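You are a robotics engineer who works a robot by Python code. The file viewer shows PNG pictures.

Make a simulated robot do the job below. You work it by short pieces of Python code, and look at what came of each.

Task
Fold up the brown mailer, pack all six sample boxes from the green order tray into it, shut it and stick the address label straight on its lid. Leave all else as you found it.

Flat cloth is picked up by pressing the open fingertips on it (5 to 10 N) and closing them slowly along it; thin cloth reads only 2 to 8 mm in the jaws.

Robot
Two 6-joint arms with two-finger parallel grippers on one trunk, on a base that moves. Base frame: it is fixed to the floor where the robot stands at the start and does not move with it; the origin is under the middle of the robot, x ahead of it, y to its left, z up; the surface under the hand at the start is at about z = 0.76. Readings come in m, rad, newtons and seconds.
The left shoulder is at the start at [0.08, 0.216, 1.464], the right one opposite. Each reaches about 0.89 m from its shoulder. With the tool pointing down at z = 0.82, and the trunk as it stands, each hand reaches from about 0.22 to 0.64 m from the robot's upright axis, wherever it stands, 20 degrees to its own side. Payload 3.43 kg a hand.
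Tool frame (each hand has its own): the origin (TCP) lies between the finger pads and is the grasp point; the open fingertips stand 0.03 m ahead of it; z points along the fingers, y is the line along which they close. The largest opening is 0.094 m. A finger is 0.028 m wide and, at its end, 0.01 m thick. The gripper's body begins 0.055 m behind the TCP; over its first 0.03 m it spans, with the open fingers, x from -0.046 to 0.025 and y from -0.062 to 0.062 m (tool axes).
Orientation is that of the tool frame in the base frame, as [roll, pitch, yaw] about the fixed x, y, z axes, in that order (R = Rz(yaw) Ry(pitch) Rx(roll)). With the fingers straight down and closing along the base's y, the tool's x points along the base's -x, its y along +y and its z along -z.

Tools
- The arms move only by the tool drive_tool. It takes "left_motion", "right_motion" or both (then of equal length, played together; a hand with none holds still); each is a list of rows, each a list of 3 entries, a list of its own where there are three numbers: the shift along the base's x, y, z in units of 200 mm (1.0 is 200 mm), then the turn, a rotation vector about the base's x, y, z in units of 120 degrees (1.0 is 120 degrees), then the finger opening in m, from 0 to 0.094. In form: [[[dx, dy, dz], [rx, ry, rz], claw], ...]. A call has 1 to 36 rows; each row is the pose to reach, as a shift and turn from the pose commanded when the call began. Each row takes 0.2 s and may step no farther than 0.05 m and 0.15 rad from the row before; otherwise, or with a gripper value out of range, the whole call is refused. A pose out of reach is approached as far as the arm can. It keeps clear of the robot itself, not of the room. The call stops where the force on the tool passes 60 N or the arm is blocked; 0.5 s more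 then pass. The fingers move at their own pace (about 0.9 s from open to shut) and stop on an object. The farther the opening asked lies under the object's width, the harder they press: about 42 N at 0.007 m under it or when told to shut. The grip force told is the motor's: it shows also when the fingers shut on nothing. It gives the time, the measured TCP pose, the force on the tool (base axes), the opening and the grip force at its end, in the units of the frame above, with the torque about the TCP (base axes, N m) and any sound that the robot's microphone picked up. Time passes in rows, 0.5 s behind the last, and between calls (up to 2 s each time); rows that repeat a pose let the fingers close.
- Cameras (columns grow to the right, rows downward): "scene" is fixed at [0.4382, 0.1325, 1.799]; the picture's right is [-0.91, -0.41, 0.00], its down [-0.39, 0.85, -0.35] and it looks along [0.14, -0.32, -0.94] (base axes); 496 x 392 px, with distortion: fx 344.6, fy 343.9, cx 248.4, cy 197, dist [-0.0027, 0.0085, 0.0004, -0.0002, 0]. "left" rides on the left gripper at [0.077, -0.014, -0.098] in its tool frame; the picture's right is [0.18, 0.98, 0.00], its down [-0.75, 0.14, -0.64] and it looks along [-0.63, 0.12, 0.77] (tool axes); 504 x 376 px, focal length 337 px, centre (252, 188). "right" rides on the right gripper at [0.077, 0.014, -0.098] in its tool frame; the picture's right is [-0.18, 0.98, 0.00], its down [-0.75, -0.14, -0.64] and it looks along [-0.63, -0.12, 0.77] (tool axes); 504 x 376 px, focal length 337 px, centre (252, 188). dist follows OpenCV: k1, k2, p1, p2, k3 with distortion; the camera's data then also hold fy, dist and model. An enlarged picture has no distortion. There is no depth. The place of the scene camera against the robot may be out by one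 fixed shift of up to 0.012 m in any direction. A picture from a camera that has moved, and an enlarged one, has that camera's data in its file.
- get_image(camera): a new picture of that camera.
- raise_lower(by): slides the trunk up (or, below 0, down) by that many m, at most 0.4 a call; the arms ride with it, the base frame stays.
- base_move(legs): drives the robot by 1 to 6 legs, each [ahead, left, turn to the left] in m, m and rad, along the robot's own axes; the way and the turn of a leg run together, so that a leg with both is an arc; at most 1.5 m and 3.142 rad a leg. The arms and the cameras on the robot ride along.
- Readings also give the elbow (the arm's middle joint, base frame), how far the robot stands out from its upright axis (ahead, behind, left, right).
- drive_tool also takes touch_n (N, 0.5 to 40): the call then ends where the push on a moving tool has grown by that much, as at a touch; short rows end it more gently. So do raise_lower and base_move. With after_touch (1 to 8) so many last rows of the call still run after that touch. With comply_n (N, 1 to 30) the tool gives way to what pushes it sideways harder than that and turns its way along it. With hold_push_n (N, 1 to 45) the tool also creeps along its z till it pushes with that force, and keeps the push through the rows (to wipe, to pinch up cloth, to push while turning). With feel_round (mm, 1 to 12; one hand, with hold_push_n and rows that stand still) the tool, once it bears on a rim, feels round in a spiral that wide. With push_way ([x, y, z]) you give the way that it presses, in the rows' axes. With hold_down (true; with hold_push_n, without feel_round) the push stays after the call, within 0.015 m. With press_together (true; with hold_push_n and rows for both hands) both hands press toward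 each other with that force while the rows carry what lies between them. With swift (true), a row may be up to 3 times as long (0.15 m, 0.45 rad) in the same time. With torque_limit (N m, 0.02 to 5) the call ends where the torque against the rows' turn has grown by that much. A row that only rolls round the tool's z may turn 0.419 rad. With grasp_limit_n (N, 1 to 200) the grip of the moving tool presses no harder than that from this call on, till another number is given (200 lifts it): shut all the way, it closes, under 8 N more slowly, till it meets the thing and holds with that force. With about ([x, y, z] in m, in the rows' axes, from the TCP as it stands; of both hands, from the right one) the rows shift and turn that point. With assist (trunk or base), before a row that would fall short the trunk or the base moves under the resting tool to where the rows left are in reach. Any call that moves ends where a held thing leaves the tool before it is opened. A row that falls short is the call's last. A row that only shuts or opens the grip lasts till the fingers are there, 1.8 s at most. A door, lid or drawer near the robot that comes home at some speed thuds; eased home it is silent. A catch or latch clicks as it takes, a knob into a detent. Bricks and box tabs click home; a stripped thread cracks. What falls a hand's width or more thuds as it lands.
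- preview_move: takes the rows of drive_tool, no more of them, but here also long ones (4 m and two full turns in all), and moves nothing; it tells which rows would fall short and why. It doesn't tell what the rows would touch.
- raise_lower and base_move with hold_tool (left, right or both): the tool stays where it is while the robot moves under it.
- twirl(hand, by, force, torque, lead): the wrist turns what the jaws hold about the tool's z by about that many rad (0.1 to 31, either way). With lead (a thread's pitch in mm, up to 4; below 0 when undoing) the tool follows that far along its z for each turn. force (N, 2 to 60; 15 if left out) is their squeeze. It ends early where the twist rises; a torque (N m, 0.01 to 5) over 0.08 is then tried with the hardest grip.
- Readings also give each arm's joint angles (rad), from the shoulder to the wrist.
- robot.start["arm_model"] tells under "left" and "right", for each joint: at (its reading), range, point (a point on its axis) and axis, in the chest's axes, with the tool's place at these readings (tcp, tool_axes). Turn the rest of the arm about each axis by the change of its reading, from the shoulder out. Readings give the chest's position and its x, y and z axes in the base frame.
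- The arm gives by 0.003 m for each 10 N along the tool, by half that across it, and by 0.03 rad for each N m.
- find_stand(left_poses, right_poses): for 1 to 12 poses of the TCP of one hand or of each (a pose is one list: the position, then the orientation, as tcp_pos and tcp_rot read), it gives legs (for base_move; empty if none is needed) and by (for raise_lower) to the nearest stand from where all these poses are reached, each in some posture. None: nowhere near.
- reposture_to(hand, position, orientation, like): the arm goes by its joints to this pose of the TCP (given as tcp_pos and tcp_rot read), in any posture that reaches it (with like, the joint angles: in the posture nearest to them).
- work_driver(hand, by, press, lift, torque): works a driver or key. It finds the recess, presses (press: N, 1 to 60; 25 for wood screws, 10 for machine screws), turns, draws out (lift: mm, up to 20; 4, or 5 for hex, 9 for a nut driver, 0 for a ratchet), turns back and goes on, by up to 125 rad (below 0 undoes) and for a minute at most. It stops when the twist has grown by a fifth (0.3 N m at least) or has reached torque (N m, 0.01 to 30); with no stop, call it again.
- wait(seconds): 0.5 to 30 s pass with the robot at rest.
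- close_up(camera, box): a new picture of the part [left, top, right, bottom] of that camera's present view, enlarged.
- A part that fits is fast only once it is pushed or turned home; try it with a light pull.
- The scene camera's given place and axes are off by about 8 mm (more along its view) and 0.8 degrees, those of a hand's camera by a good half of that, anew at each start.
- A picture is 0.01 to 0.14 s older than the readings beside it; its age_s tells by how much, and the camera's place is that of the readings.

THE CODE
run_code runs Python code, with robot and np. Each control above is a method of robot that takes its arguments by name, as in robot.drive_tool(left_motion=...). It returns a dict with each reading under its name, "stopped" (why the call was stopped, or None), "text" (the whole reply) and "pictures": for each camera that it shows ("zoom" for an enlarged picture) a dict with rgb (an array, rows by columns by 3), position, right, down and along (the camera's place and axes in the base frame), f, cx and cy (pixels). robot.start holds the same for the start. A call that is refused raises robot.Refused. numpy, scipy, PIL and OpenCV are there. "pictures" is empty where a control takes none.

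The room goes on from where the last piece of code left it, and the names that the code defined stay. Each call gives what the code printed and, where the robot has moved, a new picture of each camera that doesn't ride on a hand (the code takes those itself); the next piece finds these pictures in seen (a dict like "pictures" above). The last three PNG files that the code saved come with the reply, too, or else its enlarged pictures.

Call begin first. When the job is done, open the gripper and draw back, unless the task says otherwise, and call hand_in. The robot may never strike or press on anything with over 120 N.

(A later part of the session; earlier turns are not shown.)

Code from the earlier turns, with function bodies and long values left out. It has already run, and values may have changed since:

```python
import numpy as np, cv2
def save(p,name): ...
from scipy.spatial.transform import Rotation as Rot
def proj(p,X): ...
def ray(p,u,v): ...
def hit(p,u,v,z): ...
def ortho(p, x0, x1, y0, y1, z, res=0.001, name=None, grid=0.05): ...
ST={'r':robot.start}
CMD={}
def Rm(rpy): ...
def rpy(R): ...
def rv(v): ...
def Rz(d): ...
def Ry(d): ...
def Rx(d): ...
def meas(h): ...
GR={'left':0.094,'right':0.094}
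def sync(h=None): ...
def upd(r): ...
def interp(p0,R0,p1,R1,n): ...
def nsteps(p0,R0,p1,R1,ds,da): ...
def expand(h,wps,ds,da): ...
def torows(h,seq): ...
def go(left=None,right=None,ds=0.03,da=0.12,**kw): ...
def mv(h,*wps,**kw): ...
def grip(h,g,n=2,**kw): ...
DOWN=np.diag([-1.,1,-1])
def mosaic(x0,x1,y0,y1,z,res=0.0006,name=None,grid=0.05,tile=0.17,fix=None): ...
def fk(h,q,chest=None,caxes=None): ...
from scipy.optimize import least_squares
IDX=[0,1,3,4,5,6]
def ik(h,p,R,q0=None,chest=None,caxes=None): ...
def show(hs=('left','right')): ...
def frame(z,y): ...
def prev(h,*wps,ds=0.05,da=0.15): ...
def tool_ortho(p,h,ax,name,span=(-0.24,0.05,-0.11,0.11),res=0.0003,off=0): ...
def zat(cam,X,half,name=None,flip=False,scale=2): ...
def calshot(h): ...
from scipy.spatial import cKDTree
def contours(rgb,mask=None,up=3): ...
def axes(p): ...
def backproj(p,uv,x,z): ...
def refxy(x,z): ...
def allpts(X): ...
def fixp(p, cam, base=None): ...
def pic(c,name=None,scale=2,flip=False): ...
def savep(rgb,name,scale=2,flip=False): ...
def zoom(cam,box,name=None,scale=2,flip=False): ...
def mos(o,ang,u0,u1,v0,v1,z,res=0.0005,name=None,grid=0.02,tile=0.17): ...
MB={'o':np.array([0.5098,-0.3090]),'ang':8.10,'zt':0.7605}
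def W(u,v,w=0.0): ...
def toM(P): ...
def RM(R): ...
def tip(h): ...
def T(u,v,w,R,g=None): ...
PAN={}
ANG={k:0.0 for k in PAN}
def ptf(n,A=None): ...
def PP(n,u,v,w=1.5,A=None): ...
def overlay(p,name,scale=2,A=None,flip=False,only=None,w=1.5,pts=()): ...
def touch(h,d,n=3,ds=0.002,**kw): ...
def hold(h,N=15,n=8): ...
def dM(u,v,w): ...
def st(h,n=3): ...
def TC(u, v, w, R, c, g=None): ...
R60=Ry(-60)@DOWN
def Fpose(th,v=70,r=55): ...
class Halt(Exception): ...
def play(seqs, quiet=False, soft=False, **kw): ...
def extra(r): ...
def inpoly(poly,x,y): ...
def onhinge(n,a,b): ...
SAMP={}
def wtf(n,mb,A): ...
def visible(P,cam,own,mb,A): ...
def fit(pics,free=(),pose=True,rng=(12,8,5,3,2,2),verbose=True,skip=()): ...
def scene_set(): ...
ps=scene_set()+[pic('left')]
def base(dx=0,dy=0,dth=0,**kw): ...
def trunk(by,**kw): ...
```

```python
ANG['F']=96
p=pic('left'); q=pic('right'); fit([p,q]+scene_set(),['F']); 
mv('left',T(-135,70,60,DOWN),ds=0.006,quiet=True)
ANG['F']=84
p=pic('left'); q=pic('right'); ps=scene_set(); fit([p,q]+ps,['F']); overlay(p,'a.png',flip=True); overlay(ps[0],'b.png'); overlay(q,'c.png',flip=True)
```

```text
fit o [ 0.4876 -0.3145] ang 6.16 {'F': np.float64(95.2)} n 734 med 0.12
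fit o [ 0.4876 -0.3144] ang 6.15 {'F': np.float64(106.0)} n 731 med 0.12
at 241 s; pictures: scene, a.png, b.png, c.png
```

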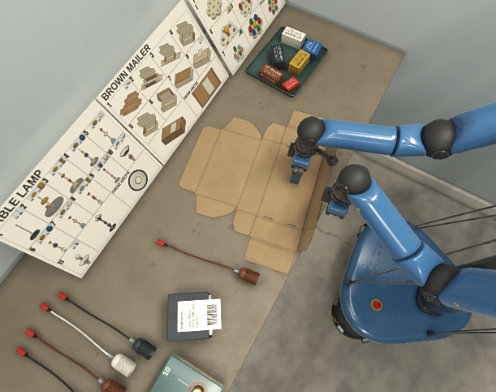

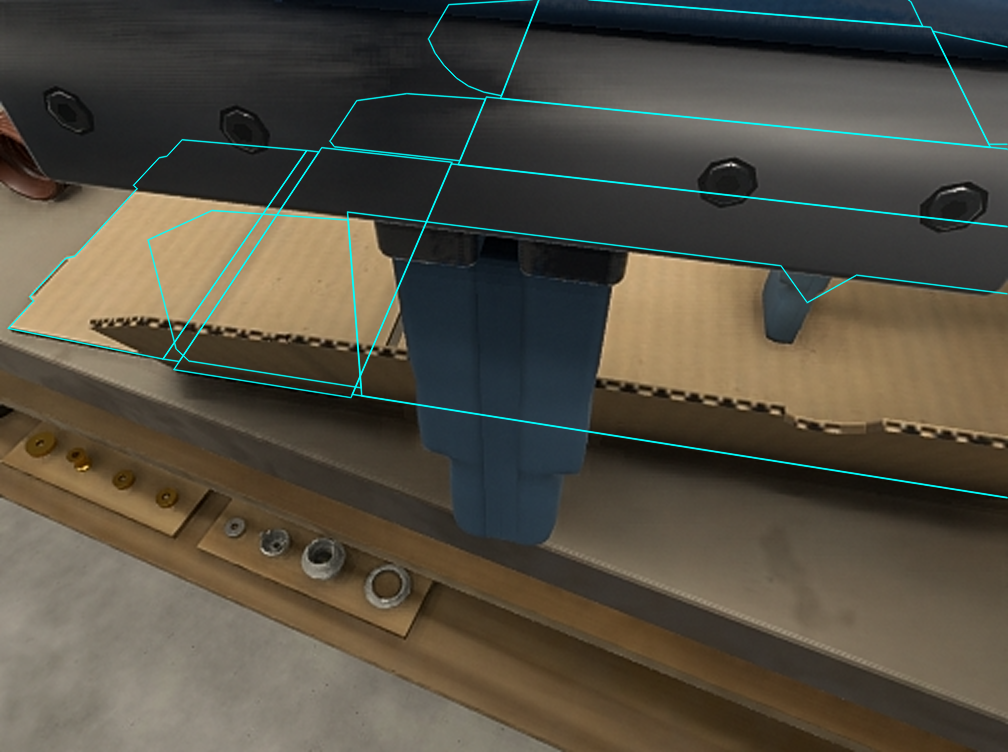

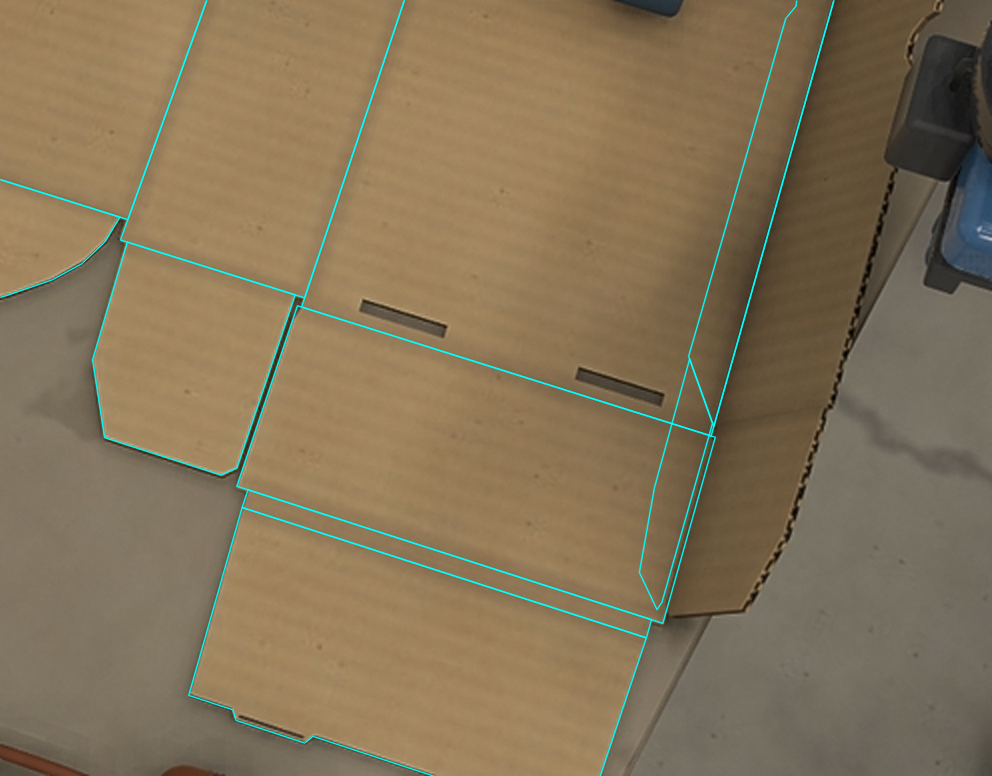

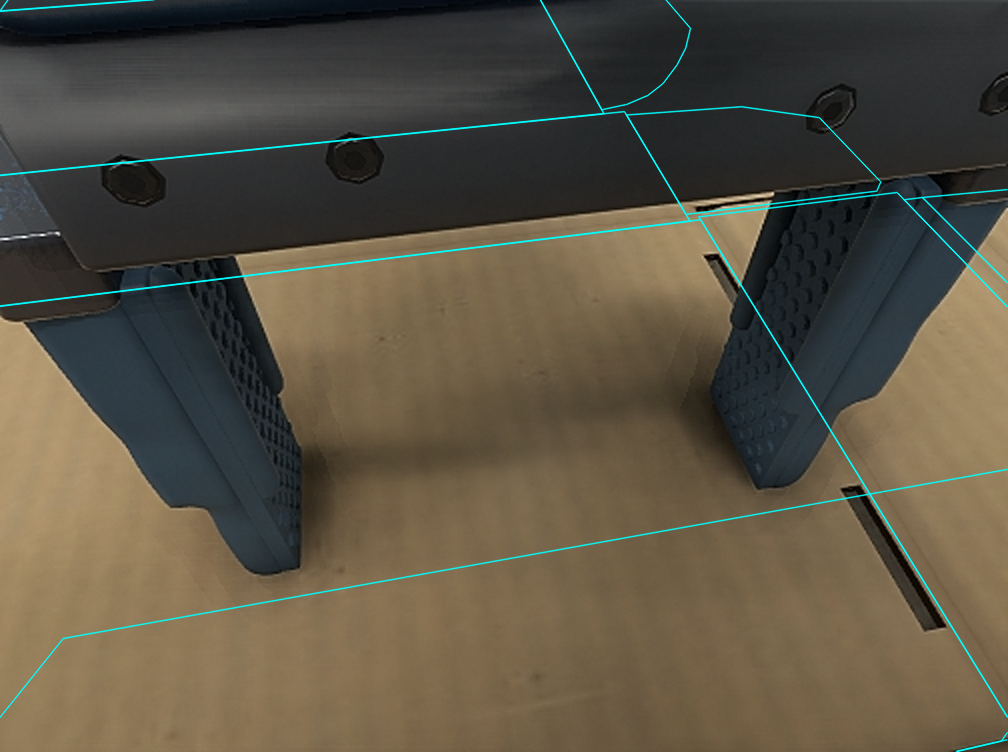

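```python
ANG['F']=57; fit([p,q]+ps,['F'])
mv('right',T(-5,-65,25,DOWN),T(35,-65,25,DOWN),quiet=True); mv('right',T(35,-65,7,DOWN),ds=0.01,quiet=True); hold('right',20,8)
for th in (60,75,90,105,120,135):
    mv('left',Fpose(th,r=52),ds=0.005,quiet=True); print(th,end=' '); st('left',5)
ANG['F']=130
p=pic('left'); q=pic('right'); ps=scene_set(); fit([p,q]+ps,['F']); overlay(ps[0],'a.png')
mv('left',Fpose(110,r=52),Fpose(80,r=52),T(-125,70,60,DOWN),ds=0.006,quiet=True)
ANG['F']=85
p=pic('left'); q=pic('right'); ps=scene_set(); fit([p,q]+ps,['F']); overlay(p,'b.png',flip=True); overlay(ps[0],'c.png')
```

```text
fit o [ 0.4876 -0.3144] ang 6.15 {'F': np.float64(63.8)} n 864 med 0.13
!! off target right [-0.0019  0.0013 -0.0105] 0.005
R p [ 0.5274 -0.374   0.8045] z [-0. -0. -1.] y [-0.11  0.99 -0.  ] F [0.5, 0.0, -0.1] T [0.03, 0.02, -0.02] w 0.0942 g 0.0 q [-0.27  0.71  0.77 -0.   -1.48  0.16] err [0. 0. 0.]
Traceback (most recent call last):
  File "code32", line 3, in <module>
    mv('right',T(-5,-65,25,DOWN),T(35,-65,25,DOWN),quiet=True); mv('right',T(35,-65,7,DOWN),ds=0.01,quiet=True); hold('right',20,8)
    ~~^^^^^^^^^^^^^^^^^^^^^^^^^^^^^^^^^^^^^^^^^^^^^^^^^^^^^^^^
  File "code4", line 66, in mv
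    def mv(h,*wps,**kw): return go(**{h:list(wps)},**kw)
                                ~~^^^^^^^^^^^^^^^^^^^^^^
  File "code4", line 65, in go
    return play(seqs,**kw)
  File "code27", line 12, in play
    if r['bad'] and not soft and not ('touch_n' in kw and r['stopped'] and 'as much as was asked' in r['stopped']): raise Halt('move fault')
                                                                                                                    ^^^^^^^^^^^^^^^^^^^^^^^^
Halt: move fault
at 242 s; pictures: scene
```

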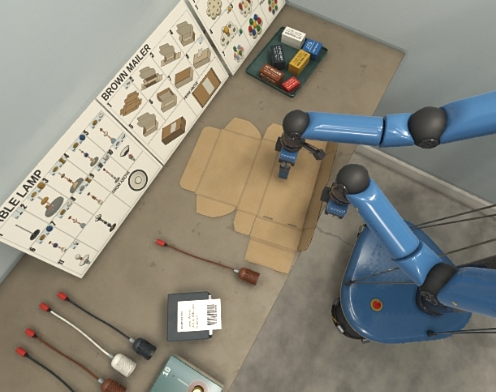

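```python
NS={'left':1,'right':1}; HELD={'left':False,'right':False}
def sync(h=None):
    for k in ([h] if h else ['left','right']): CMD[k]=meas(k); NS[k]=1
_play2=play
def play(seqs,quiet=True,**kw):
    r=_play2(seqs,quiet=quiet,**kw)
    for h in seqs:
        if not r['bad'] and 'hold_push_n' not in kw and np.linalg.norm(r[h+'_force'])<1.6 and len(seqs[h])>0:
            NS[h]+=1; g=max(1/NS[h],0.2); p,R=meas(h)
            CMD[h]=(CMD[h][0]+g*(p-CMD[h][0]), rv(g*Rot.from_matrix(R@CMD[h][1].T).as_rotvec())@CMD[h][1])
    return r
def release(h,d=0.022):
    p,R=CMD[h]
    r=upd(robot.drive_tool(**{h+'_motion':[[list(-R[:,2]*d*k/3/0.2),[0,0,0],GR[h]] for k in (1,2,3,3)]})); sync(h)
    if r['stopped'] or extra(r): print(r['stopped'],extra(r))
    if np.linalg.norm(r[h+'_force'])>3: print('release: force remains',r[h+'_force'])
def hold(h,N=15,n=8):
    r=play({h:[(CMD[h][0],CMD[h][1],GR[h])]*n},hold_push_n=N,hold_down=True); print('   hold',h,np.round(toM(tip(h)),1),r[h+'_force'],extra(r)); return r
def holdat(h,u,v,R=DOWN,g=0.094,N=20,w0=25):
    mv(h,T(u,v,w0,R,g)); mv(h,T(u,v,7,R,g),ds=0.008); return hold(h,N,8)
holdat('right',35,-65)
for th in (60,75,90,105,120,135):
    mv('left',Fpose(th,r=52),ds=0.005); print(th,end=' '); st('left',5)
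ANG['F']=130
p=pic('left'); q=pic('right'); ps=scene_set(); fit([p,q]+ps,['F']); overlay(ps[0],'a.png')
mv('left',Fpose(110,r=52),Fpose(80,r=52),T(-125,70,60,DOWN),ds=0.006)
ANG['F']=88
p=pic('left'); q=pic('right'); ps=scene_set(); fit([p,q]+ps,['F']); overlay(p,'b.png',flip=True); overlay(ps[0],'c.png')
```

```text
hold right [ 34.2 -66.6   3.5] [-6.3, -2.8, 20.1] []
60 left tipM [-115.    69.7   41.2] cmd [-114.5   69.6   40.3] F(M) [-0.  -1.1  0.6] 
75 left tipM [-102.5   70.6   47.6] cmd [-102.4   70.    47.5] F(M) [-1.4  0.3 -1.4] 
90 left tipM [-89.2  70.8  53. ] cmd [-89.5  70.   52.5] F(M) [-2.1 -0.6 -1.4] 
105 left tipM [-74.9  71.9  52.2] cmd [-76.   70.   52.1] F(M) [-4.5 -0.2 -0.8] 
120 left tipM [-63.3  70.6  47.7] cmd [-63.3  70.   47.3] F(M) [-4.4 -0.3  1.8] 
135 left tipM [-52.4  70.7  41.4] cmd [-52.3  70.   39.3] F(M) [-4.3 -0.5  4.4] 
fit o [ 0.4895 -0.3135] ang 5.60 {'F': np.float64(131.5)} n 675 med 0.11
fit o [ 0.4896 -0.3138] ang 5.68 {'F': np.float64(92.7)} n 569 med 0.12
at 264 s; pictures: scene, a.png, b.png, c.png
```

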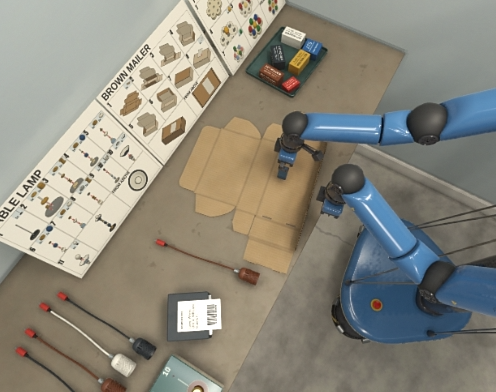

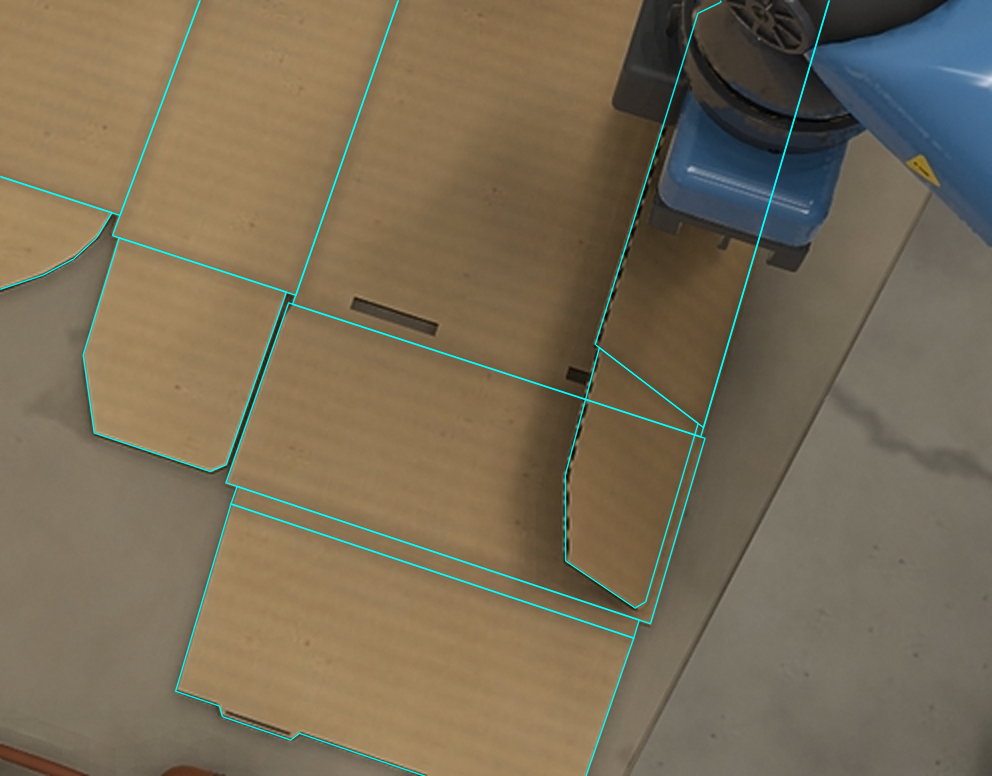

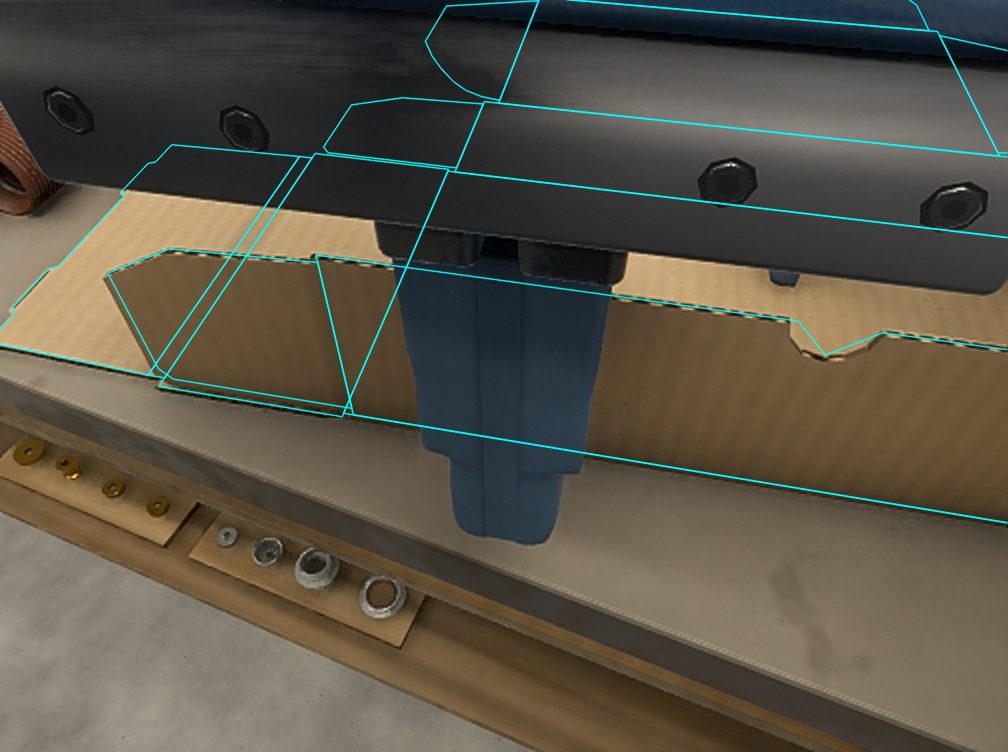

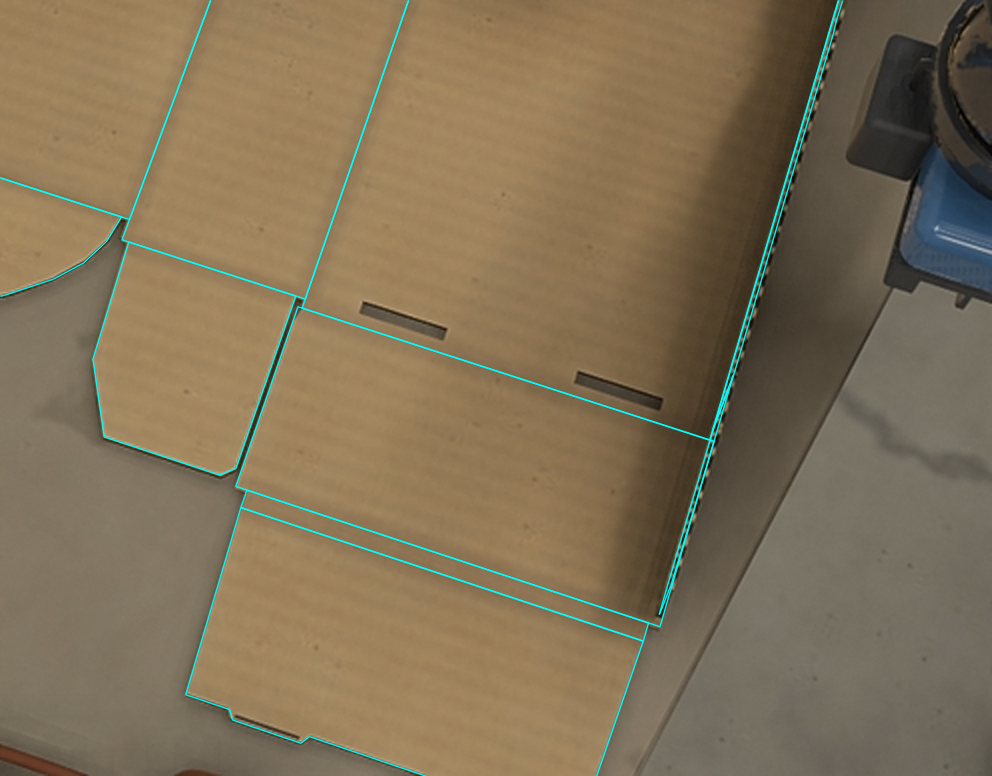

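```python
release('right')
go(left=[T(-135,70,110,DOWN),([0.30,-0.08,0.88],DOWN)],right=[T(35,-65,100,DOWN),([0.28,-0.58,0.88],DOWN)])
ps=scene_set(); fit(ps,['F'])
M2=mos((0,0),0,0.30,0.95,-1.0,0.30,0.765,0.001,'a.png',grid=0.05,tile=0.3)
show()
```

```text
Traceback (most recent call last):
  File "code34", line 3, in <module>
    go(left=[T(-135,70,110,DOWN),([0.30,-0.08,0.88],DOWN)],right=[T(35,-65,100,DOWN),([0.28,-0.58,0.88],DOWN)])
    ~~^^^^^^^^^^^^^^^^^^^^^^^^^^^^^^^^^^^^^^^^^^^^^^^^^^^^^^^^^^^^^^^^^^^^^^^^^^^^^^^^^^^^^^^^^^^^^^^^^^^^^^^^^
  File "code4", line 65, in go
    return play(seqs,**kw)
  File "code33", line 7, in play
    r=_play2(seqs,quiet=quiet,**kw)
  File "code27", line 10, in play
    if e>0.004 or q[3]<0.5: raise Halt('reach %s row %d err %.4f q %s'%(h,k,e,np.round(q[IDX],2)))
                            ^^^^^^^^^^^^^^^^^^^^^^^^^^^^^^^^^^^^^^^^^^^^^^^^^^^^^^^^^^^^^^^^^^^^^^
Halt: reach left row 4 err 0.0158 q [-0.24  0.06  2.01 -0.   -2.01  0.3 ]
at 265 s; pictures: scene
```

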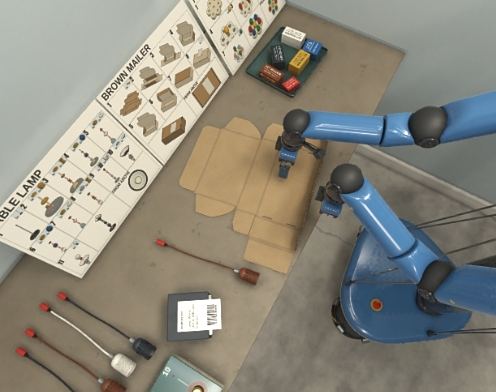

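```python
PK=Ry(-20)@DOWN
go(left=[T(-140,70,100,PK),([0.32,-0.06,0.87],PK)],right=[T(35,-65,100,PK),([0.32,-0.60,0.87],PK)])
ps=scene_set(); fit(ps,['F'])
M2=mos((0,0),0,0.30,0.95,-1.0,0.30,0.765,0.001,'a.png',grid=0.05,tile=0.3)
show()
```

```text
fit o [ 0.489  -0.3137] ang 5.60 {'F': np.float64(92.7)} n 696 med 0.07
L p [ 0.3202 -0.059   0.8707] z [ 0.34  0.   -0.94] y [0. 1. 0.] F [0.0, -1.0, -0.8] T [0.03, 0.0, 0.02] w 0.0 g 29.4 q [ 0.12 -0.16  2.17  0.04 -1.66 -0.11] err [0.2 0.8 0.6]
R p [ 0.3199 -0.6007  0.8685] z [ 0.35 -0.   -0.94] y [ 0.  1. -0.] F [-1.4, 0.1, -0.1] T [0.01, 0.02, -0.02] w 0.0942 g 0.1 q [ 0.26 -0.14  2.14  0.09 -1.66 -0.24] err [-0.  -0.4 -0.8]
at 269 s; pictures: scene, a.png
```

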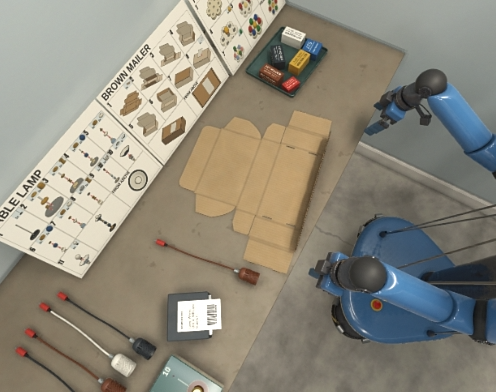

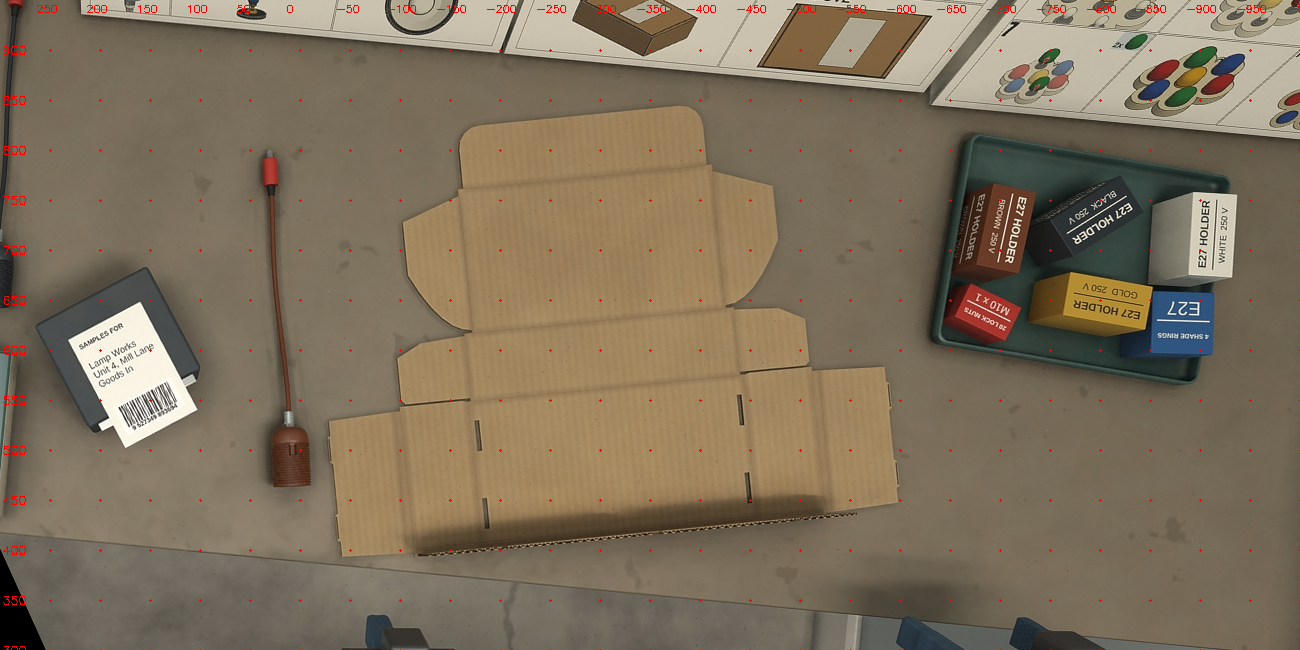

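```python
def dens(poly,step=0.004,closed=True):
    P=np.array(poly,float); out=[]
    for a,b in zip(P,np.roll(P,-1,0)) if closed else zip(P[:-1],P[1:]):
        n=max(2,int(np.linalg.norm(b-a)/step)); out+=list(a+(b-a)*np.linspace(0,1,n)[:,None])
    return np.array(out)
OBS={'tray':dens([(0.607,-0.627),(0.817,-0.66),(0.775,-0.93),(0.565,-0.895)]),'holder':np.vstack([dens([(0.462,-0.011),(0.526,-0.011),(0.526,0.03),(0.462,0.03)]),dens([(0.526,0.008),(0.8,0.024)],closed=False)]),'board':dens([(0.935,0.2),(0.90,-0.2),(0.858,-0.63),(0.845,-0.64)],closed=False)}
OT={k:cKDTree(v) for k,v in OBS.items()}
def clear(mb,A=None):
    A=A or ANG; P=[]
    for n in PAN:
        R,t=wtf(n,mb,A); o=dens(PAN[n][3],5); P.append(np.c_[o,np.full(len(o),1.5)]@R.T+t)
    P=np.vstack(P); P=P[P[:,2]<0.83]
    return {k:int(T_.query(P[:,:2])[0].min()*1000) for k,T_ in OT.items()}
KEY=np.array([[0.489,-0.314,5.6],[0.47,-0.322,-5],[0.462,-0.30,-28],[0.462,-0.272,-48],[0.468,-0.262,-70],[0.475,-0.27,-90]])
for a,b in zip(KEY[:-1],KEY[1:]):
    for s in (0,0.5): m=a+(b-a)*s; print(np.round(m,3),clear(m))
print(clear(KEY[-1]))
def Wm(mb,P): return np.array([mb[0],mb[1],MB['zt']])+Rz(mb[2])@np.asarray(P,float)/1000
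def pgrip(n,u,v,zdir,ydir,A=None,mb=None,w=1.5):
    # tool pose whose TIP centre is at panel point (u,v,w), axes given in the panel's flat frame
    mb=mb if mb is not None else np.r_[MB['o'],MB['ang']]
    R,t=ptf(n,A); Rt=Rz(mb[2])@R@frame(zdir,ydir)
    return Wm(mb,R@np.array([u,v,w])+t)-0.03*Rt[:,2],Rt
def chk(h,poses,chest,q0):
    q=q0; out=[]
    for p,R in poses:
        q,e=ik(h,p,R,q,np.array(chest),np.eye(3)); out.append(np.r_[q[IDX],e*1000])
    print(np.round(np.array(out),2))
chest=[-0.19,-0.31,1.27]
print('left turn'); chk('left',[pgrip('F',-107,-40,[1,0,0],[0,0,-1],mb=m) for m in KEY],[-0.11,-0.31,1.328],[0,0.3,0,1.3,0,-1.6,-1.5])
print(np.round(pgrip('F',-107,-40,[1,0,0],[0,0,-1],mb=KEY[-1])[1],2))
for yd,q6 in (([0,0,1],-1.5),([0,0,-1],1.5)):
  for zd in ([0,1,0],[-0.35,1,0],[0.35,1,0]):
    print('right',yd,zd)
    chk('right',[pgrip('DR',232,-156,zd,yd,A=dict(ANG,B=b,lid=l),mb=KEY[-1]) for b,l in ((0,0),(30,0),(60,0),(90,-15),(131,-50),(91,-30))],chest,[0,0,0,1.2,0,0.4,q6])
```

```text
[ 0.489 -0.314  5.6  ] {'tray': 46, 'holder': 16, 'board': 36}
[ 0.48  -0.318  0.3  ] {'tray': 64, 'holder': 23, 'board': 50}
[ 0.47  -0.322 -5.   ] {'tray': 95, 'holder': 26, 'board': 66}
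[  0.466  -0.311 -16.5  ] {'tray': 71, 'holder': 12, 'board': 60}
[  0.462  -0.3   -28.   ] {'tray': 41, 'holder': 11, 'board': 65}
[  0.462  -0.286 -38.   ] {'tray': 46, 'holder': 34, 'board': 76}
[  0.462  -0.272 -48.   ] {'tray': 23, 'holder': 47, 'board': 98}
[  0.465  -0.267 -59.   ] {'tray': 33, 'holder': 80, 'board': 122}
[  0.468  -0.262 -70.   ] {'tray': 42, 'holder': 120, 'board': 141}
[  0.472  -0.266 -80.   ] {'tray': 30, 'holder': 167, 'board': 131}
{'tray': 21, 'holder': 185, 'board': 129}
left turn
[[ -0.78   0.97   0.03  -0.56  -1.13  -3.   173.16]
 [ -0.85   0.91   0.03  -0.67  -1.12  -3.   198.85]
 [ -0.81   0.72   0.03  -1.19  -0.84  -3.   255.21]
 [ -0.24   1.     0.03  -2.86   1.43  -2.25 118.91]
 [ -0.15   1.     0.03  -2.86   1.41  -2.73 117.46]
 [ -0.13   1.02   0.03  -2.86   1.37  -3.   108.74]]
[[-1.   -0.   -0.  ]
 [-0.    1.    0.05]
 [ 0.    0.05 -1.  ]]
right [0, 0, 1] [0, 1, 0]
[[-0.12 -0.34  1.52  0.31  0.41  1.28  0.  ]
 [-0.23 -0.41  1.83  1.01  0.27  0.05  0.  ]
 [-0.49 -0.38  2.    1.66  0.49 -1.15  0.  ]
 [-0.68 -0.29  1.99  1.73  0.69 -1.51  0.  ]
 [-0.83 -0.19  1.86  1.66  0.83 -1.55  0.  ]
 [-0.62 -0.32  1.99  1.7   0.63 -1.23  0.  ]]
right [0, 0, 1] [-0.35, 1, 0]
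[[ 0.25 -0.29  1.48  2.07 -0.69 -0.62  0.  ]
 [ 0.11 -0.4   1.95  1.2  -0.43 -0.17  0.  ]
 [-0.3  -0.38  2.21 -0.23 -0.56  0.78  0.  ]
 [-0.59 -0.27  2.21 -0.65 -0.85  0.91  0.  ]
 [-0.77 -0.17  2.08 -0.85 -0.97  1.01  0.  ]
 [-0.46 -0.33  2.21 -0.46 -0.66  0.98  0.  ]]
right [0, 0, 1] [0.35, 1, 0]
[[-0.45 -0.25  1.45  1.23  0.85  0.49  0.  ]
 [-0.5  -0.28  1.61  1.14  0.88 -0.04  0.  ]
 [-0.6  -0.26  1.7   1.06  0.87 -0.57  0.  ]
 [-0.71 -0.21  1.69  1.06  0.89 -0.88  0.  ]
 [-0.82 -0.11  1.54  1.06  0.99 -0.99  0.  ]
 [-0.71 -0.21  1.68  1.13  0.95 -0.69  0.  ]]
right [0, 0, -1] [0, 1, 0]
[[-0.12 -0.34  1.52  0.31  0.41 -1.86  0.  ]
 [-0.22 -0.41  1.83  0.92  0.26 -3.    2.46]
 [-0.22 -0.41  1.96  0.39  0.09 -3.   44.46]
 [-0.68 -0.29  1.99 -1.41 -0.69 -1.51  0.  ]
 [-0.83 -0.19  1.86 -1.48 -0.83 -1.55  0.  ]
 [-0.62 -0.33  1.99 -1.44 -0.63 -1.23  0.  ]]
right [0, 0, -1] [-0.35, 1, 0]
[[ 0.25 -0.29  1.48 -1.07  0.69 -0.61  0.  ]
 [ 0.11 -0.4   1.96 -1.94  0.43 -0.17  0.  ]
 [-0.15 -0.39  2.19 -2.86  0.52  0.3  25.  ]
 [-0.24 -0.34  2.21 -2.86  0.58  0.09 65.3 ]
 [-0.34 -0.29  2.1  -2.86  0.51  0.01 91.45]
 [-0.22 -0.36  2.19 -2.86  0.53  0.3  41.74]]
right [0, 0, -1] [0.35, 1, 0]
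[[-0.45 -0.25  1.45 -1.91 -0.85  0.49  0.  ]
 [-0.5  -0.28  1.62 -2.   -0.88 -0.04  0.  ]
 [-0.6  -0.26  1.7  -2.08 -0.87 -0.57  0.  ]
 [-0.71 -0.21  1.69 -2.08 -0.89 -0.89  0.  ]
 [-0.82 -0.11  1.54 -2.08 -0.99 -0.99  0.  ]
 [-0.71 -0.21  1.68 -2.01 -0.95 -0.69  0.  ]]
at 269 s; pictures: none, as the robot has not moved
```

```python
mv('right',([0.30,-0.62,0.90],Ry(-25)@DOWN))
ANG['F']=91.5
G0=pgrip('F',-107,-40,[1,0,0],[0,0,-1],A=dict(ANG,F=90))
up=np.array([0,0,1.])
r=mv('left',([0.38,-0.2,0.875],Rz(50)@DOWN,0.04),(G0[0]+0.055*up,G0[1],0.04)); show(['left'])
p=pic('left'); overlay(p,'a.png',flip=True)
```

```text
L p [ 0.4223 -0.3624  0.879 ] z [-0. -0. -1.] y [-0.99 -0.1   0.  ] F [-0.3, 0.5, 0.1] T [0.02, -0.01, 0.0] w 0.04 g 0.0 q [-0.53  0.51  1.35  0.   -1.86  2.21] err [ 2.5 -1.3 -0.4]
at 273 s; pictures: scene, a.png
```

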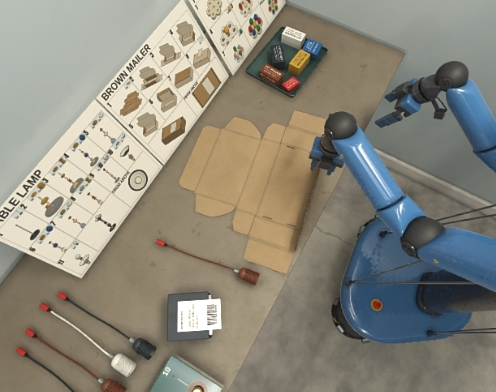

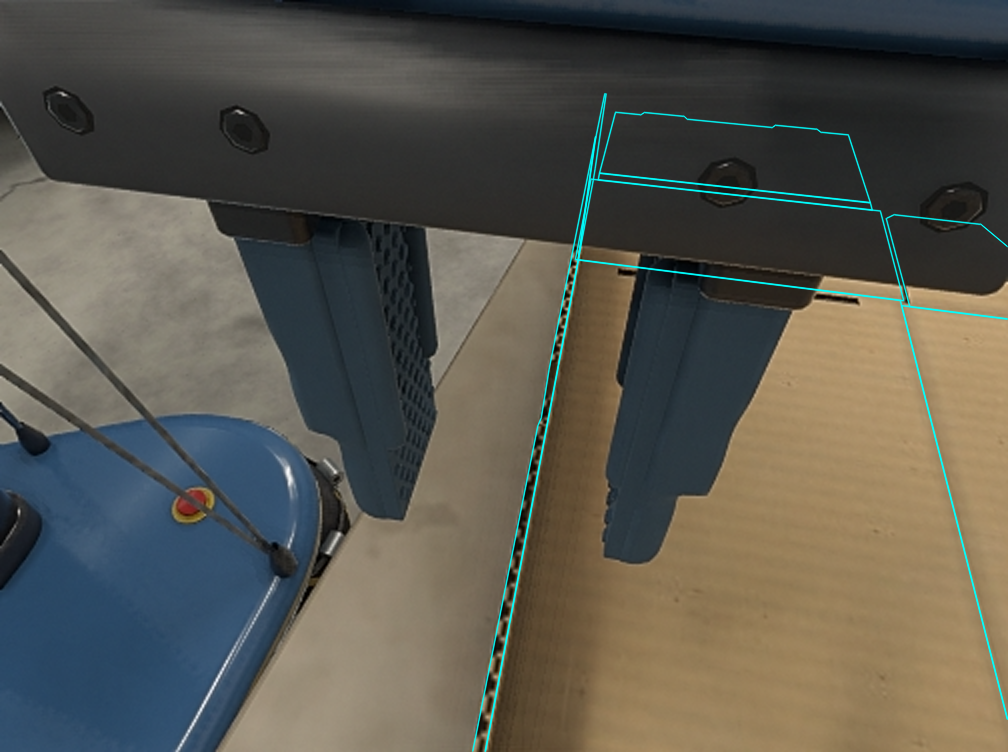

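```python
mv('left',(G0[0],G0[1],0.04),ds=0.012)
grip('left',0.0,5,grasp_limit_n=30); show(['left'])
A90=dict(ANG,F=90)
def lifted(m,h=0.012,v=-40):
    p,R=pgrip('F',-107,v,[1,0,0],[0,0,-1],A=A90,mb=m); return (p+h*up,R)
KEY[0]=np.r_[MB['o'],MB['ang']]
mv('left',lifted(KEY[0]),ds=0.005); show(['left'])
mv('left',lifted(KEY[1]),lifted(KEY[2]),ds=0.008,da=0.05); show(['left'])
MB['o']=KEY[2][:2].copy(); MB['ang']=KEY[2][2]
overlay(zat('scene',W(60,0,40),130),'a.png')
```

```text
L p [ 0.4194 -0.3599  0.8239] z [-0. -0. -1.] y [-1.  -0.1  0. ] F [0.1, 0.1, 0.3] T [0.0, 0.0, 0.02] w 0.0068 g 33.2 q [-0.53  0.48  1.22  0.   -1.71  2.2 ] err [ 0.   0.5 -0.4]
L p [ 0.4171 -0.362   0.8369] z [ 0. -0. -1.] y [-1.  -0.1 -0. ] F [-0.8, 1.4, -0.1] T [-0.04, -0.01, 0.03] w 0.0068 g 32.5 q [-0.54  0.48  1.26 -0.   -1.74  2.21] err [-2.1 -1.3  0.4]
L p [ 0.3772 -0.2994  0.8372] z [-0. -0. -1.] y [-0.88  0.47 -0.  ] F [-0.3, -0.3, -1.3] T [-0.04, 0.04, 0.05] w 0.0068 g 33.5 q [-0.47  0.29  1.56  0.   -1.85  1.55] err [-0.5  0.9  0.6]
at 281 s; pictures: scene, a.png
```

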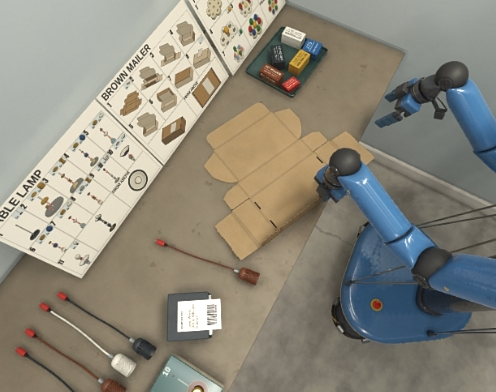

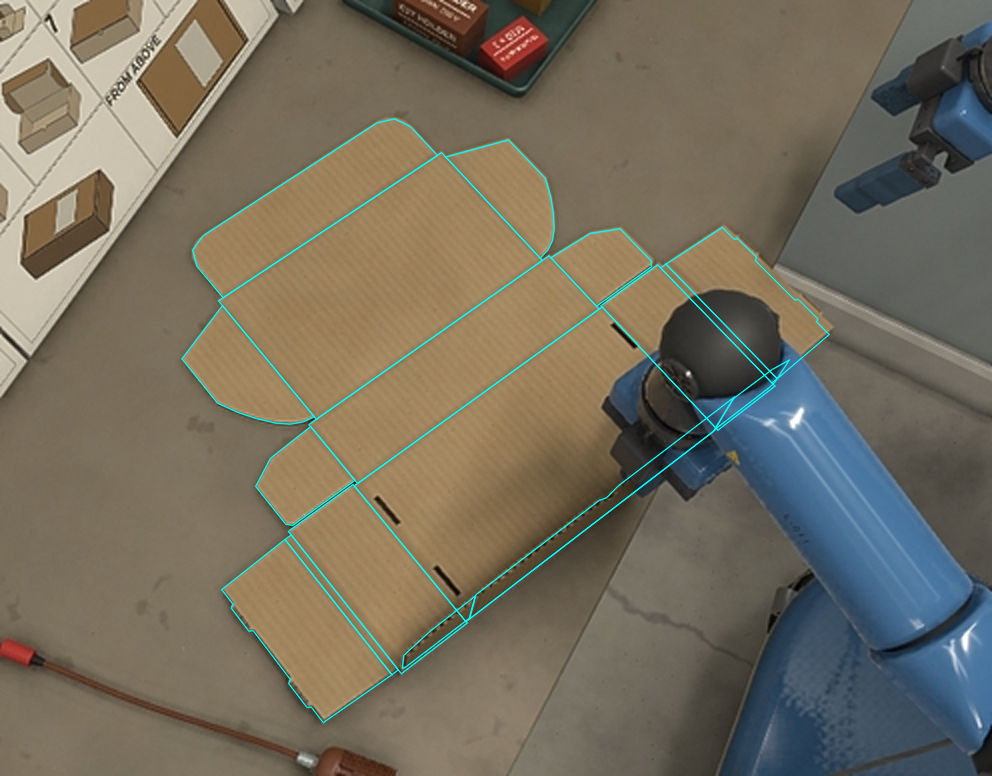

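```python
mv('left',lifted(KEY[3]),lifted(KEY[4]),lifted(KEY[5]),ds=0.008,da=0.05); show(['left'])
mv('left',lifted(KEY[5],0.0005),ds=0.004); show(['left'])
grip('left',0.04,4)
mv('left',lifted(KEY[5],0.055),ds=0.015)
MB['o']=KEY[5][:2].copy(); MB['ang']=KEY[5][2]
ps=scene_set()+[pic('left')]; fit(ps,['F']); overlay(ps[2],'a.png'); overlay(ps[3],'b.png',flip=True)
```

```text
L p [ 0.4344 -0.1964  0.8366] z [ 0. -0. -1.] y [ 0.  1. -0.] F [0.5, 0.2, -0.6] T [0.0, 0.07, 0.0] w 0.0068 g 33.4 q [-0.22  0.34  1.48  0.   -1.82  0.22] err [-0.5 -0.3  0.1]
L p [ 0.4353 -0.1968  0.8254] z [-0.  0. -1.] y [0. 1. 0.] F [0.8, 0.8, 0.3] T [0.01, 0.13, -0.04] w 0.0068 g 32.7 q [-0.21  0.34  1.44  0.   -1.79  0.22] err [ 0.2 -0.6  0.3]
fit o [ 0.4745 -0.2712] ang -90.09 {'F': np.float64(88.8)} n 802 med 0.15
at 290 s; pictures: scene, a.png, b.png
```

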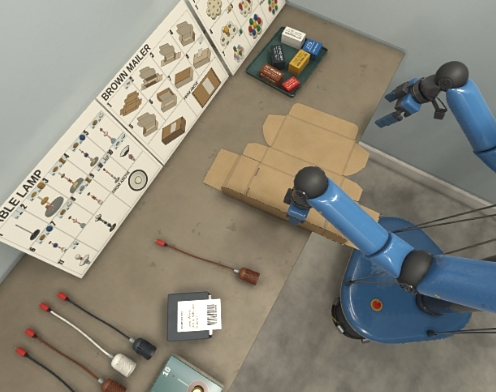

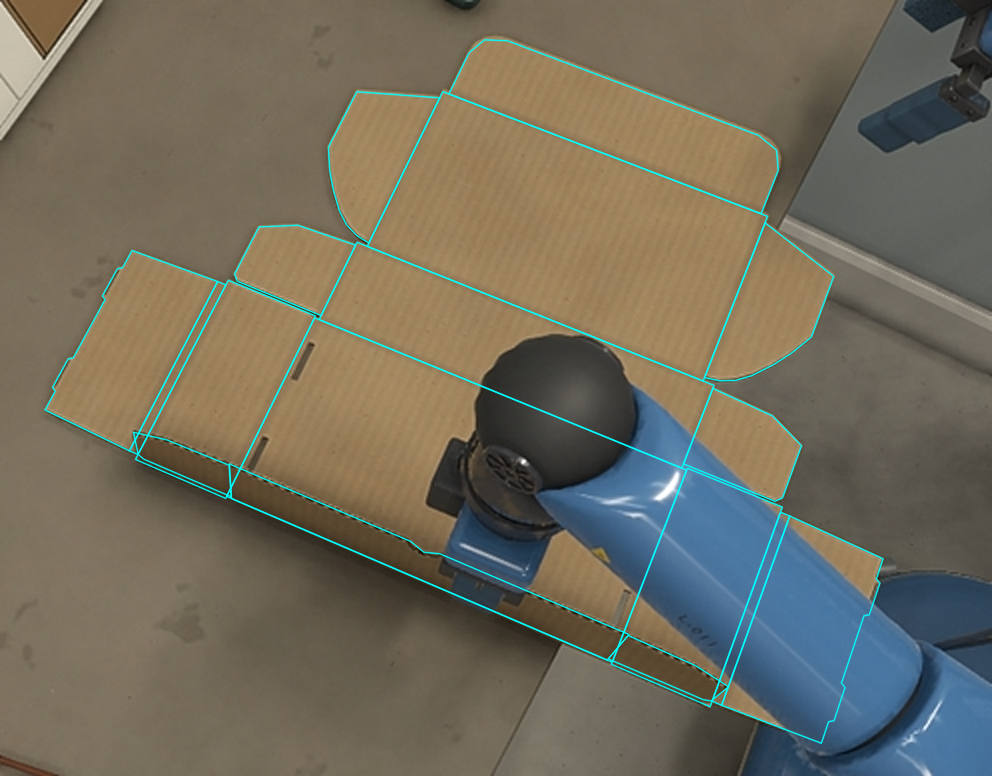

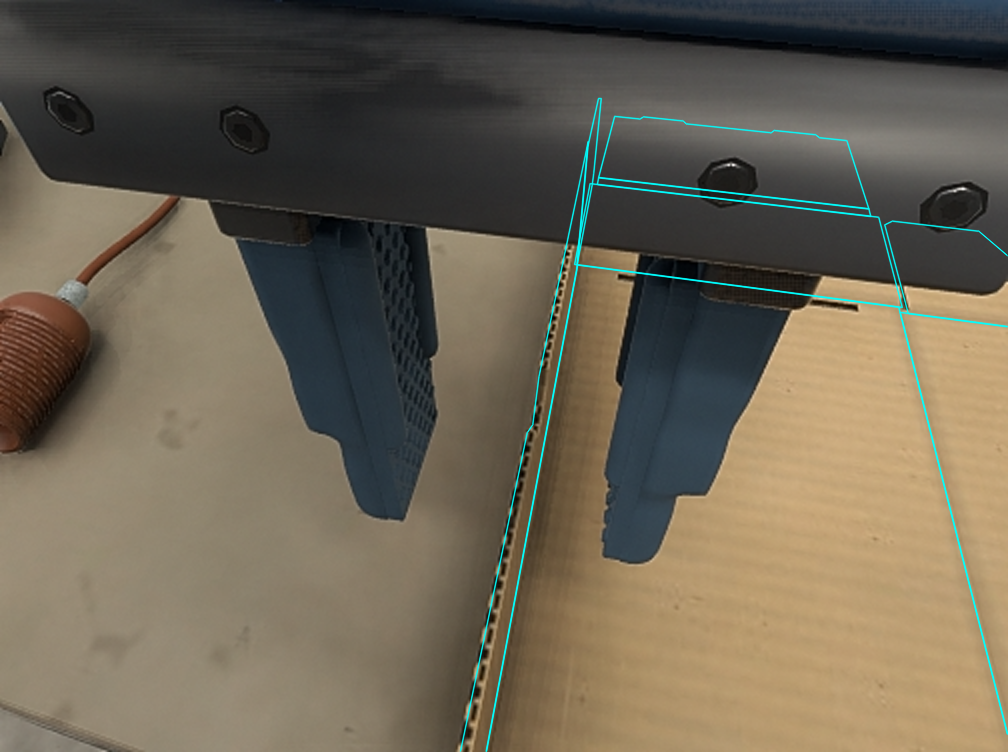

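```python
HP=np.array([[x,y,z] for x in (-14,14) for y in (-24,24) for z in (30,)]+[[x,y,z] for x in (-26,26) for y in (-55,55) for z in (-55,-107)]+[[-46,y,z] for y in (-16,16) for z in (-57,-95)]+[[x,y,z] for x in (70,103) for y in (-30,30) for z in (-95,-130)]+[[x,y,-205] for x,y in ((45,0),(-45,0),(0,45),(0,-45))])/1000.
def lowclear(p,R):
    P=p+HP@R.T; over=P[:,0]>0.3895+0.094*P[:,1]-0.015
    return (P[over,2].min()-0.76) if over.any() else 9
def jpath(h,q1,n=None):
    q0=np.array(ST['r'][h+'_joint angles']); q1=np.array(q1,float)
    if len(q1)==6: t=np.zeros(7); t[IDX]=q1; q1=t
    n=n or int(np.abs(q1-q0).max()/0.08)+2
    return [fk(h,q0+(q1-q0)*k/n)[:2] for k in range(1,n+1)]
def q7(q6): t=np.zeros(7); t[IDX]=q6; return t
mv('left',T(-30,-45,95,Rz(90)@DOWN,0.094))
mv('right',([0.25,-0.62,0.90],Ry(-35)@DOWN))
base(-0.08,hold_tool='both'); trunk(-0.055,hold_tool='both'); show()
ZD=[0.35,1,0]; YD=[0,0,-1]
GP=pgrip('DR',232,-160,ZD,YD)
pre=(GP[0]-0.06*GP[1][:,2],GP[1])
q,e=ik('right',*pre,q7([-0.45,-0.25,1.45,-1.91,-0.85,0.49])); print(q,e)
P=jpath('right',q)
for p,R in P[::3]: print(np.round(p,3),np.round(R[:,2],2),round(lowclear(p,R),3))
prev('right',*P)
```

```text
!! off target right [ 0.0166  0.     -0.0006] 0.06
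R p [ 0.2666 -0.62    0.8994] z [ 0.52 -0.   -0.85] y [ 0.  1. -0.] F [-0.7, 0.0, 0.6] T [0.01, 0.0, -0.02] w 0.0942 g 0.1 q [ 0.46 -0.36  2.36  0.23 -1.5  -0.41] err [0. 0. 0.]
  > right hand out of reach, approached as far as the arm can: row 2 (row 2: the arm would meet the robot's body; short by 0.017 m and 0.052 rad)
Traceback (most recent call last):
  File "code4", line 66, in mv
    def mv(h,*wps,**kw): return go(**{h:list(wps)},**kw)
                                ~~^^^^^^^^^^^^^^^^^^^^^^
  File "code4", line 65, in go
    return play(seqs,**kw)
  File "code33", line 7, in play
    r=_play2(seqs,quiet=quiet,**kw)
  File "code27", line 12, in play
    if r['bad'] and not soft and not ('touch_n' in kw and r['stopped'] and 'as much as was asked' in r['stopped']): raise Halt('move fault')
                                                                                                                    ^^^^^^^^^^^^^^^^^^^^^^^^
Halt: move fault
at 291 s; pictures: scene
```

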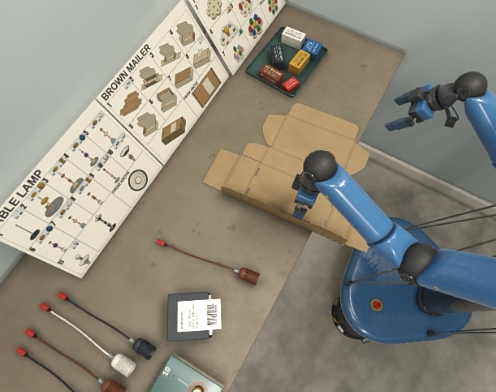

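```python
_play3=play
def play(seqs,nopre=False,**kw):
    if not nopre:
        n=max(len(s) for s in seqs.values()); idx=np.unique(np.round(np.linspace(0,n-1,min(n,36))).astype(int))
        a={h+'_motion':torows(h,[s[min(i,len(s)-1)] for i in idx]) for h,s in seqs.items()}
        t=robot.preview_move(**a)['text']
        if 'every row is in reach' not in t: raise Halt('preview: '+t)
    return _play3(seqs,**kw)
base(-0.08,hold_tool='both'); trunk(-0.055,hold_tool='both'); show()
ZD=[0.35,1,0]; YD=[0,0,-1]
GP=pgrip('DR',232,-160,ZD,YD)
pre=(GP[0]-0.06*GP[1][:,2],GP[1])
q,e=ik('right',*pre,q7([-0.45,-0.25,1.45,-1.91,-0.85,0.49])); print(q,e)
P=jpath('right',q)
for p,R in P[::3]: print(np.round(p,3),np.round(R[:,2],2),round(lowclear(p,R),3))
prev('right',*P)
```

```text
base [-0.1866, -0.3091, -0.004] None []
trunk [-0.188, -0.3111, 1.2717] None []
L p [ 0.4317 -0.2406  0.8848] z [-0.  0. -1.] y [0. 1. 0.] F [-0.9, 0.0, 0.5] T [-0.05, 0.02, -0.01] w 0.0942 g 0.1 q [-0.26  0.65  1.3   0.   -1.95  0.26] err [0. 0. 0.]
R p [ 0.2677 -0.6197  0.8999] z [ 0.52 -0.   -0.85] y [ 0.  1. -0.] F [-0.2, 0.4, 0.8] T [-0.02, 0.02, 0.03] w 0.0942 g 0.1 q [ 0.33 -0.07  2.3   0.17 -1.71 -0.26] err [0. 0. 0.]
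[-0.70244468 -0.35003262  0.          1.52270885 -1.79461739 -1.08474799  0.4538121 ] 6.0301444315519556e-09
[ 0.268 -0.621  0.885] [ 0.49 -0.05 -0.87] 9
[ 0.264 -0.62   0.845] [ 0.41 -0.21 -0.89] 9
[ 0.257 -0.619  0.815] [ 0.35 -0.37 -0.86] 9
[ 0.251 -0.617  0.794] [ 0.34 -0.53 -0.78] 9
[ 0.247 -0.61   0.782] [ 0.39 -0.65 -0.65] 9
[ 0.246 -0.595  0.777] [ 0.49 -0.72 -0.49] 9
[ 0.247 -0.571  0.775] [ 0.63 -0.71 -0.32] 9
[ 0.245 -0.535  0.773] [ 0.78 -0.61 -0.16] 9
[ 0.235 -0.49   0.766] [ 0.91 -0.41 -0.03] 9
every row is in reach
at 295 s; pictures: scene
```

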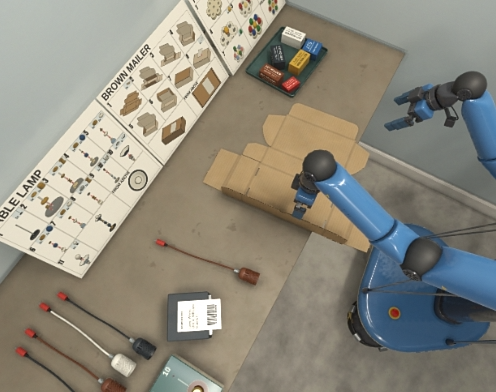

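```python
holdat('left',-30,-45,R=DOWN,N=30,w0=95) if False else None
mv('left',T(-30,-45,100,Rz(90)@DOWN),T(-30,-45,100,DOWN)); holdat('left',-30,-45,R=DOWN,N=30)
grip('right',0.035,4)
pre=(GP[0]-0.07*GP[1][:,2],GP[1])
q,e=ik('right',*pre,q7([-0.45,-0.25,1.45,-1.91,-0.85,0.49]))
mv('right',*jpath('right',q)); show()
ps=scene_set()+[pic('right')]; fit(ps,['F']); overlay(ps[3],'a.png'); overlay(ps[2],'b.png')
```

```text
hold left [-30.9 -45.2   3.7] [-6.8, 3.6, 30.1] []
L p [ 0.4298 -0.2406  0.7937] z [ 0.  0. -1.] y [ 1. -0.  0.] F [-5.5, 2.6, 29.4] T [0.03, 0.38, -0.04] w 0.0941 g 0.1 q [-0.26  0.62  1.06 -0.   -1.68 -1.3 ] err [ 0.5 -0.3  0. ]
R p [ 0.2196 -0.4684  0.7602] z [ 0.94 -0.33  0.01] y [ 0.01 -0.01 -1.  ] F [0.4, -0.3, -0.1] T [0.03, -0.04, -0.01] w 0.0355 g 0.1 q [-0.74 -0.36  1.51 -1.78 -1.13  0.46] err [-0.1  0.9 -0.9]
fit o [ 0.4749 -0.2715] ang -90.12 {'F': np.float64(88.8)} n 742 med 0.14
at 311 s; pictures: scene, a.png, b.png
```

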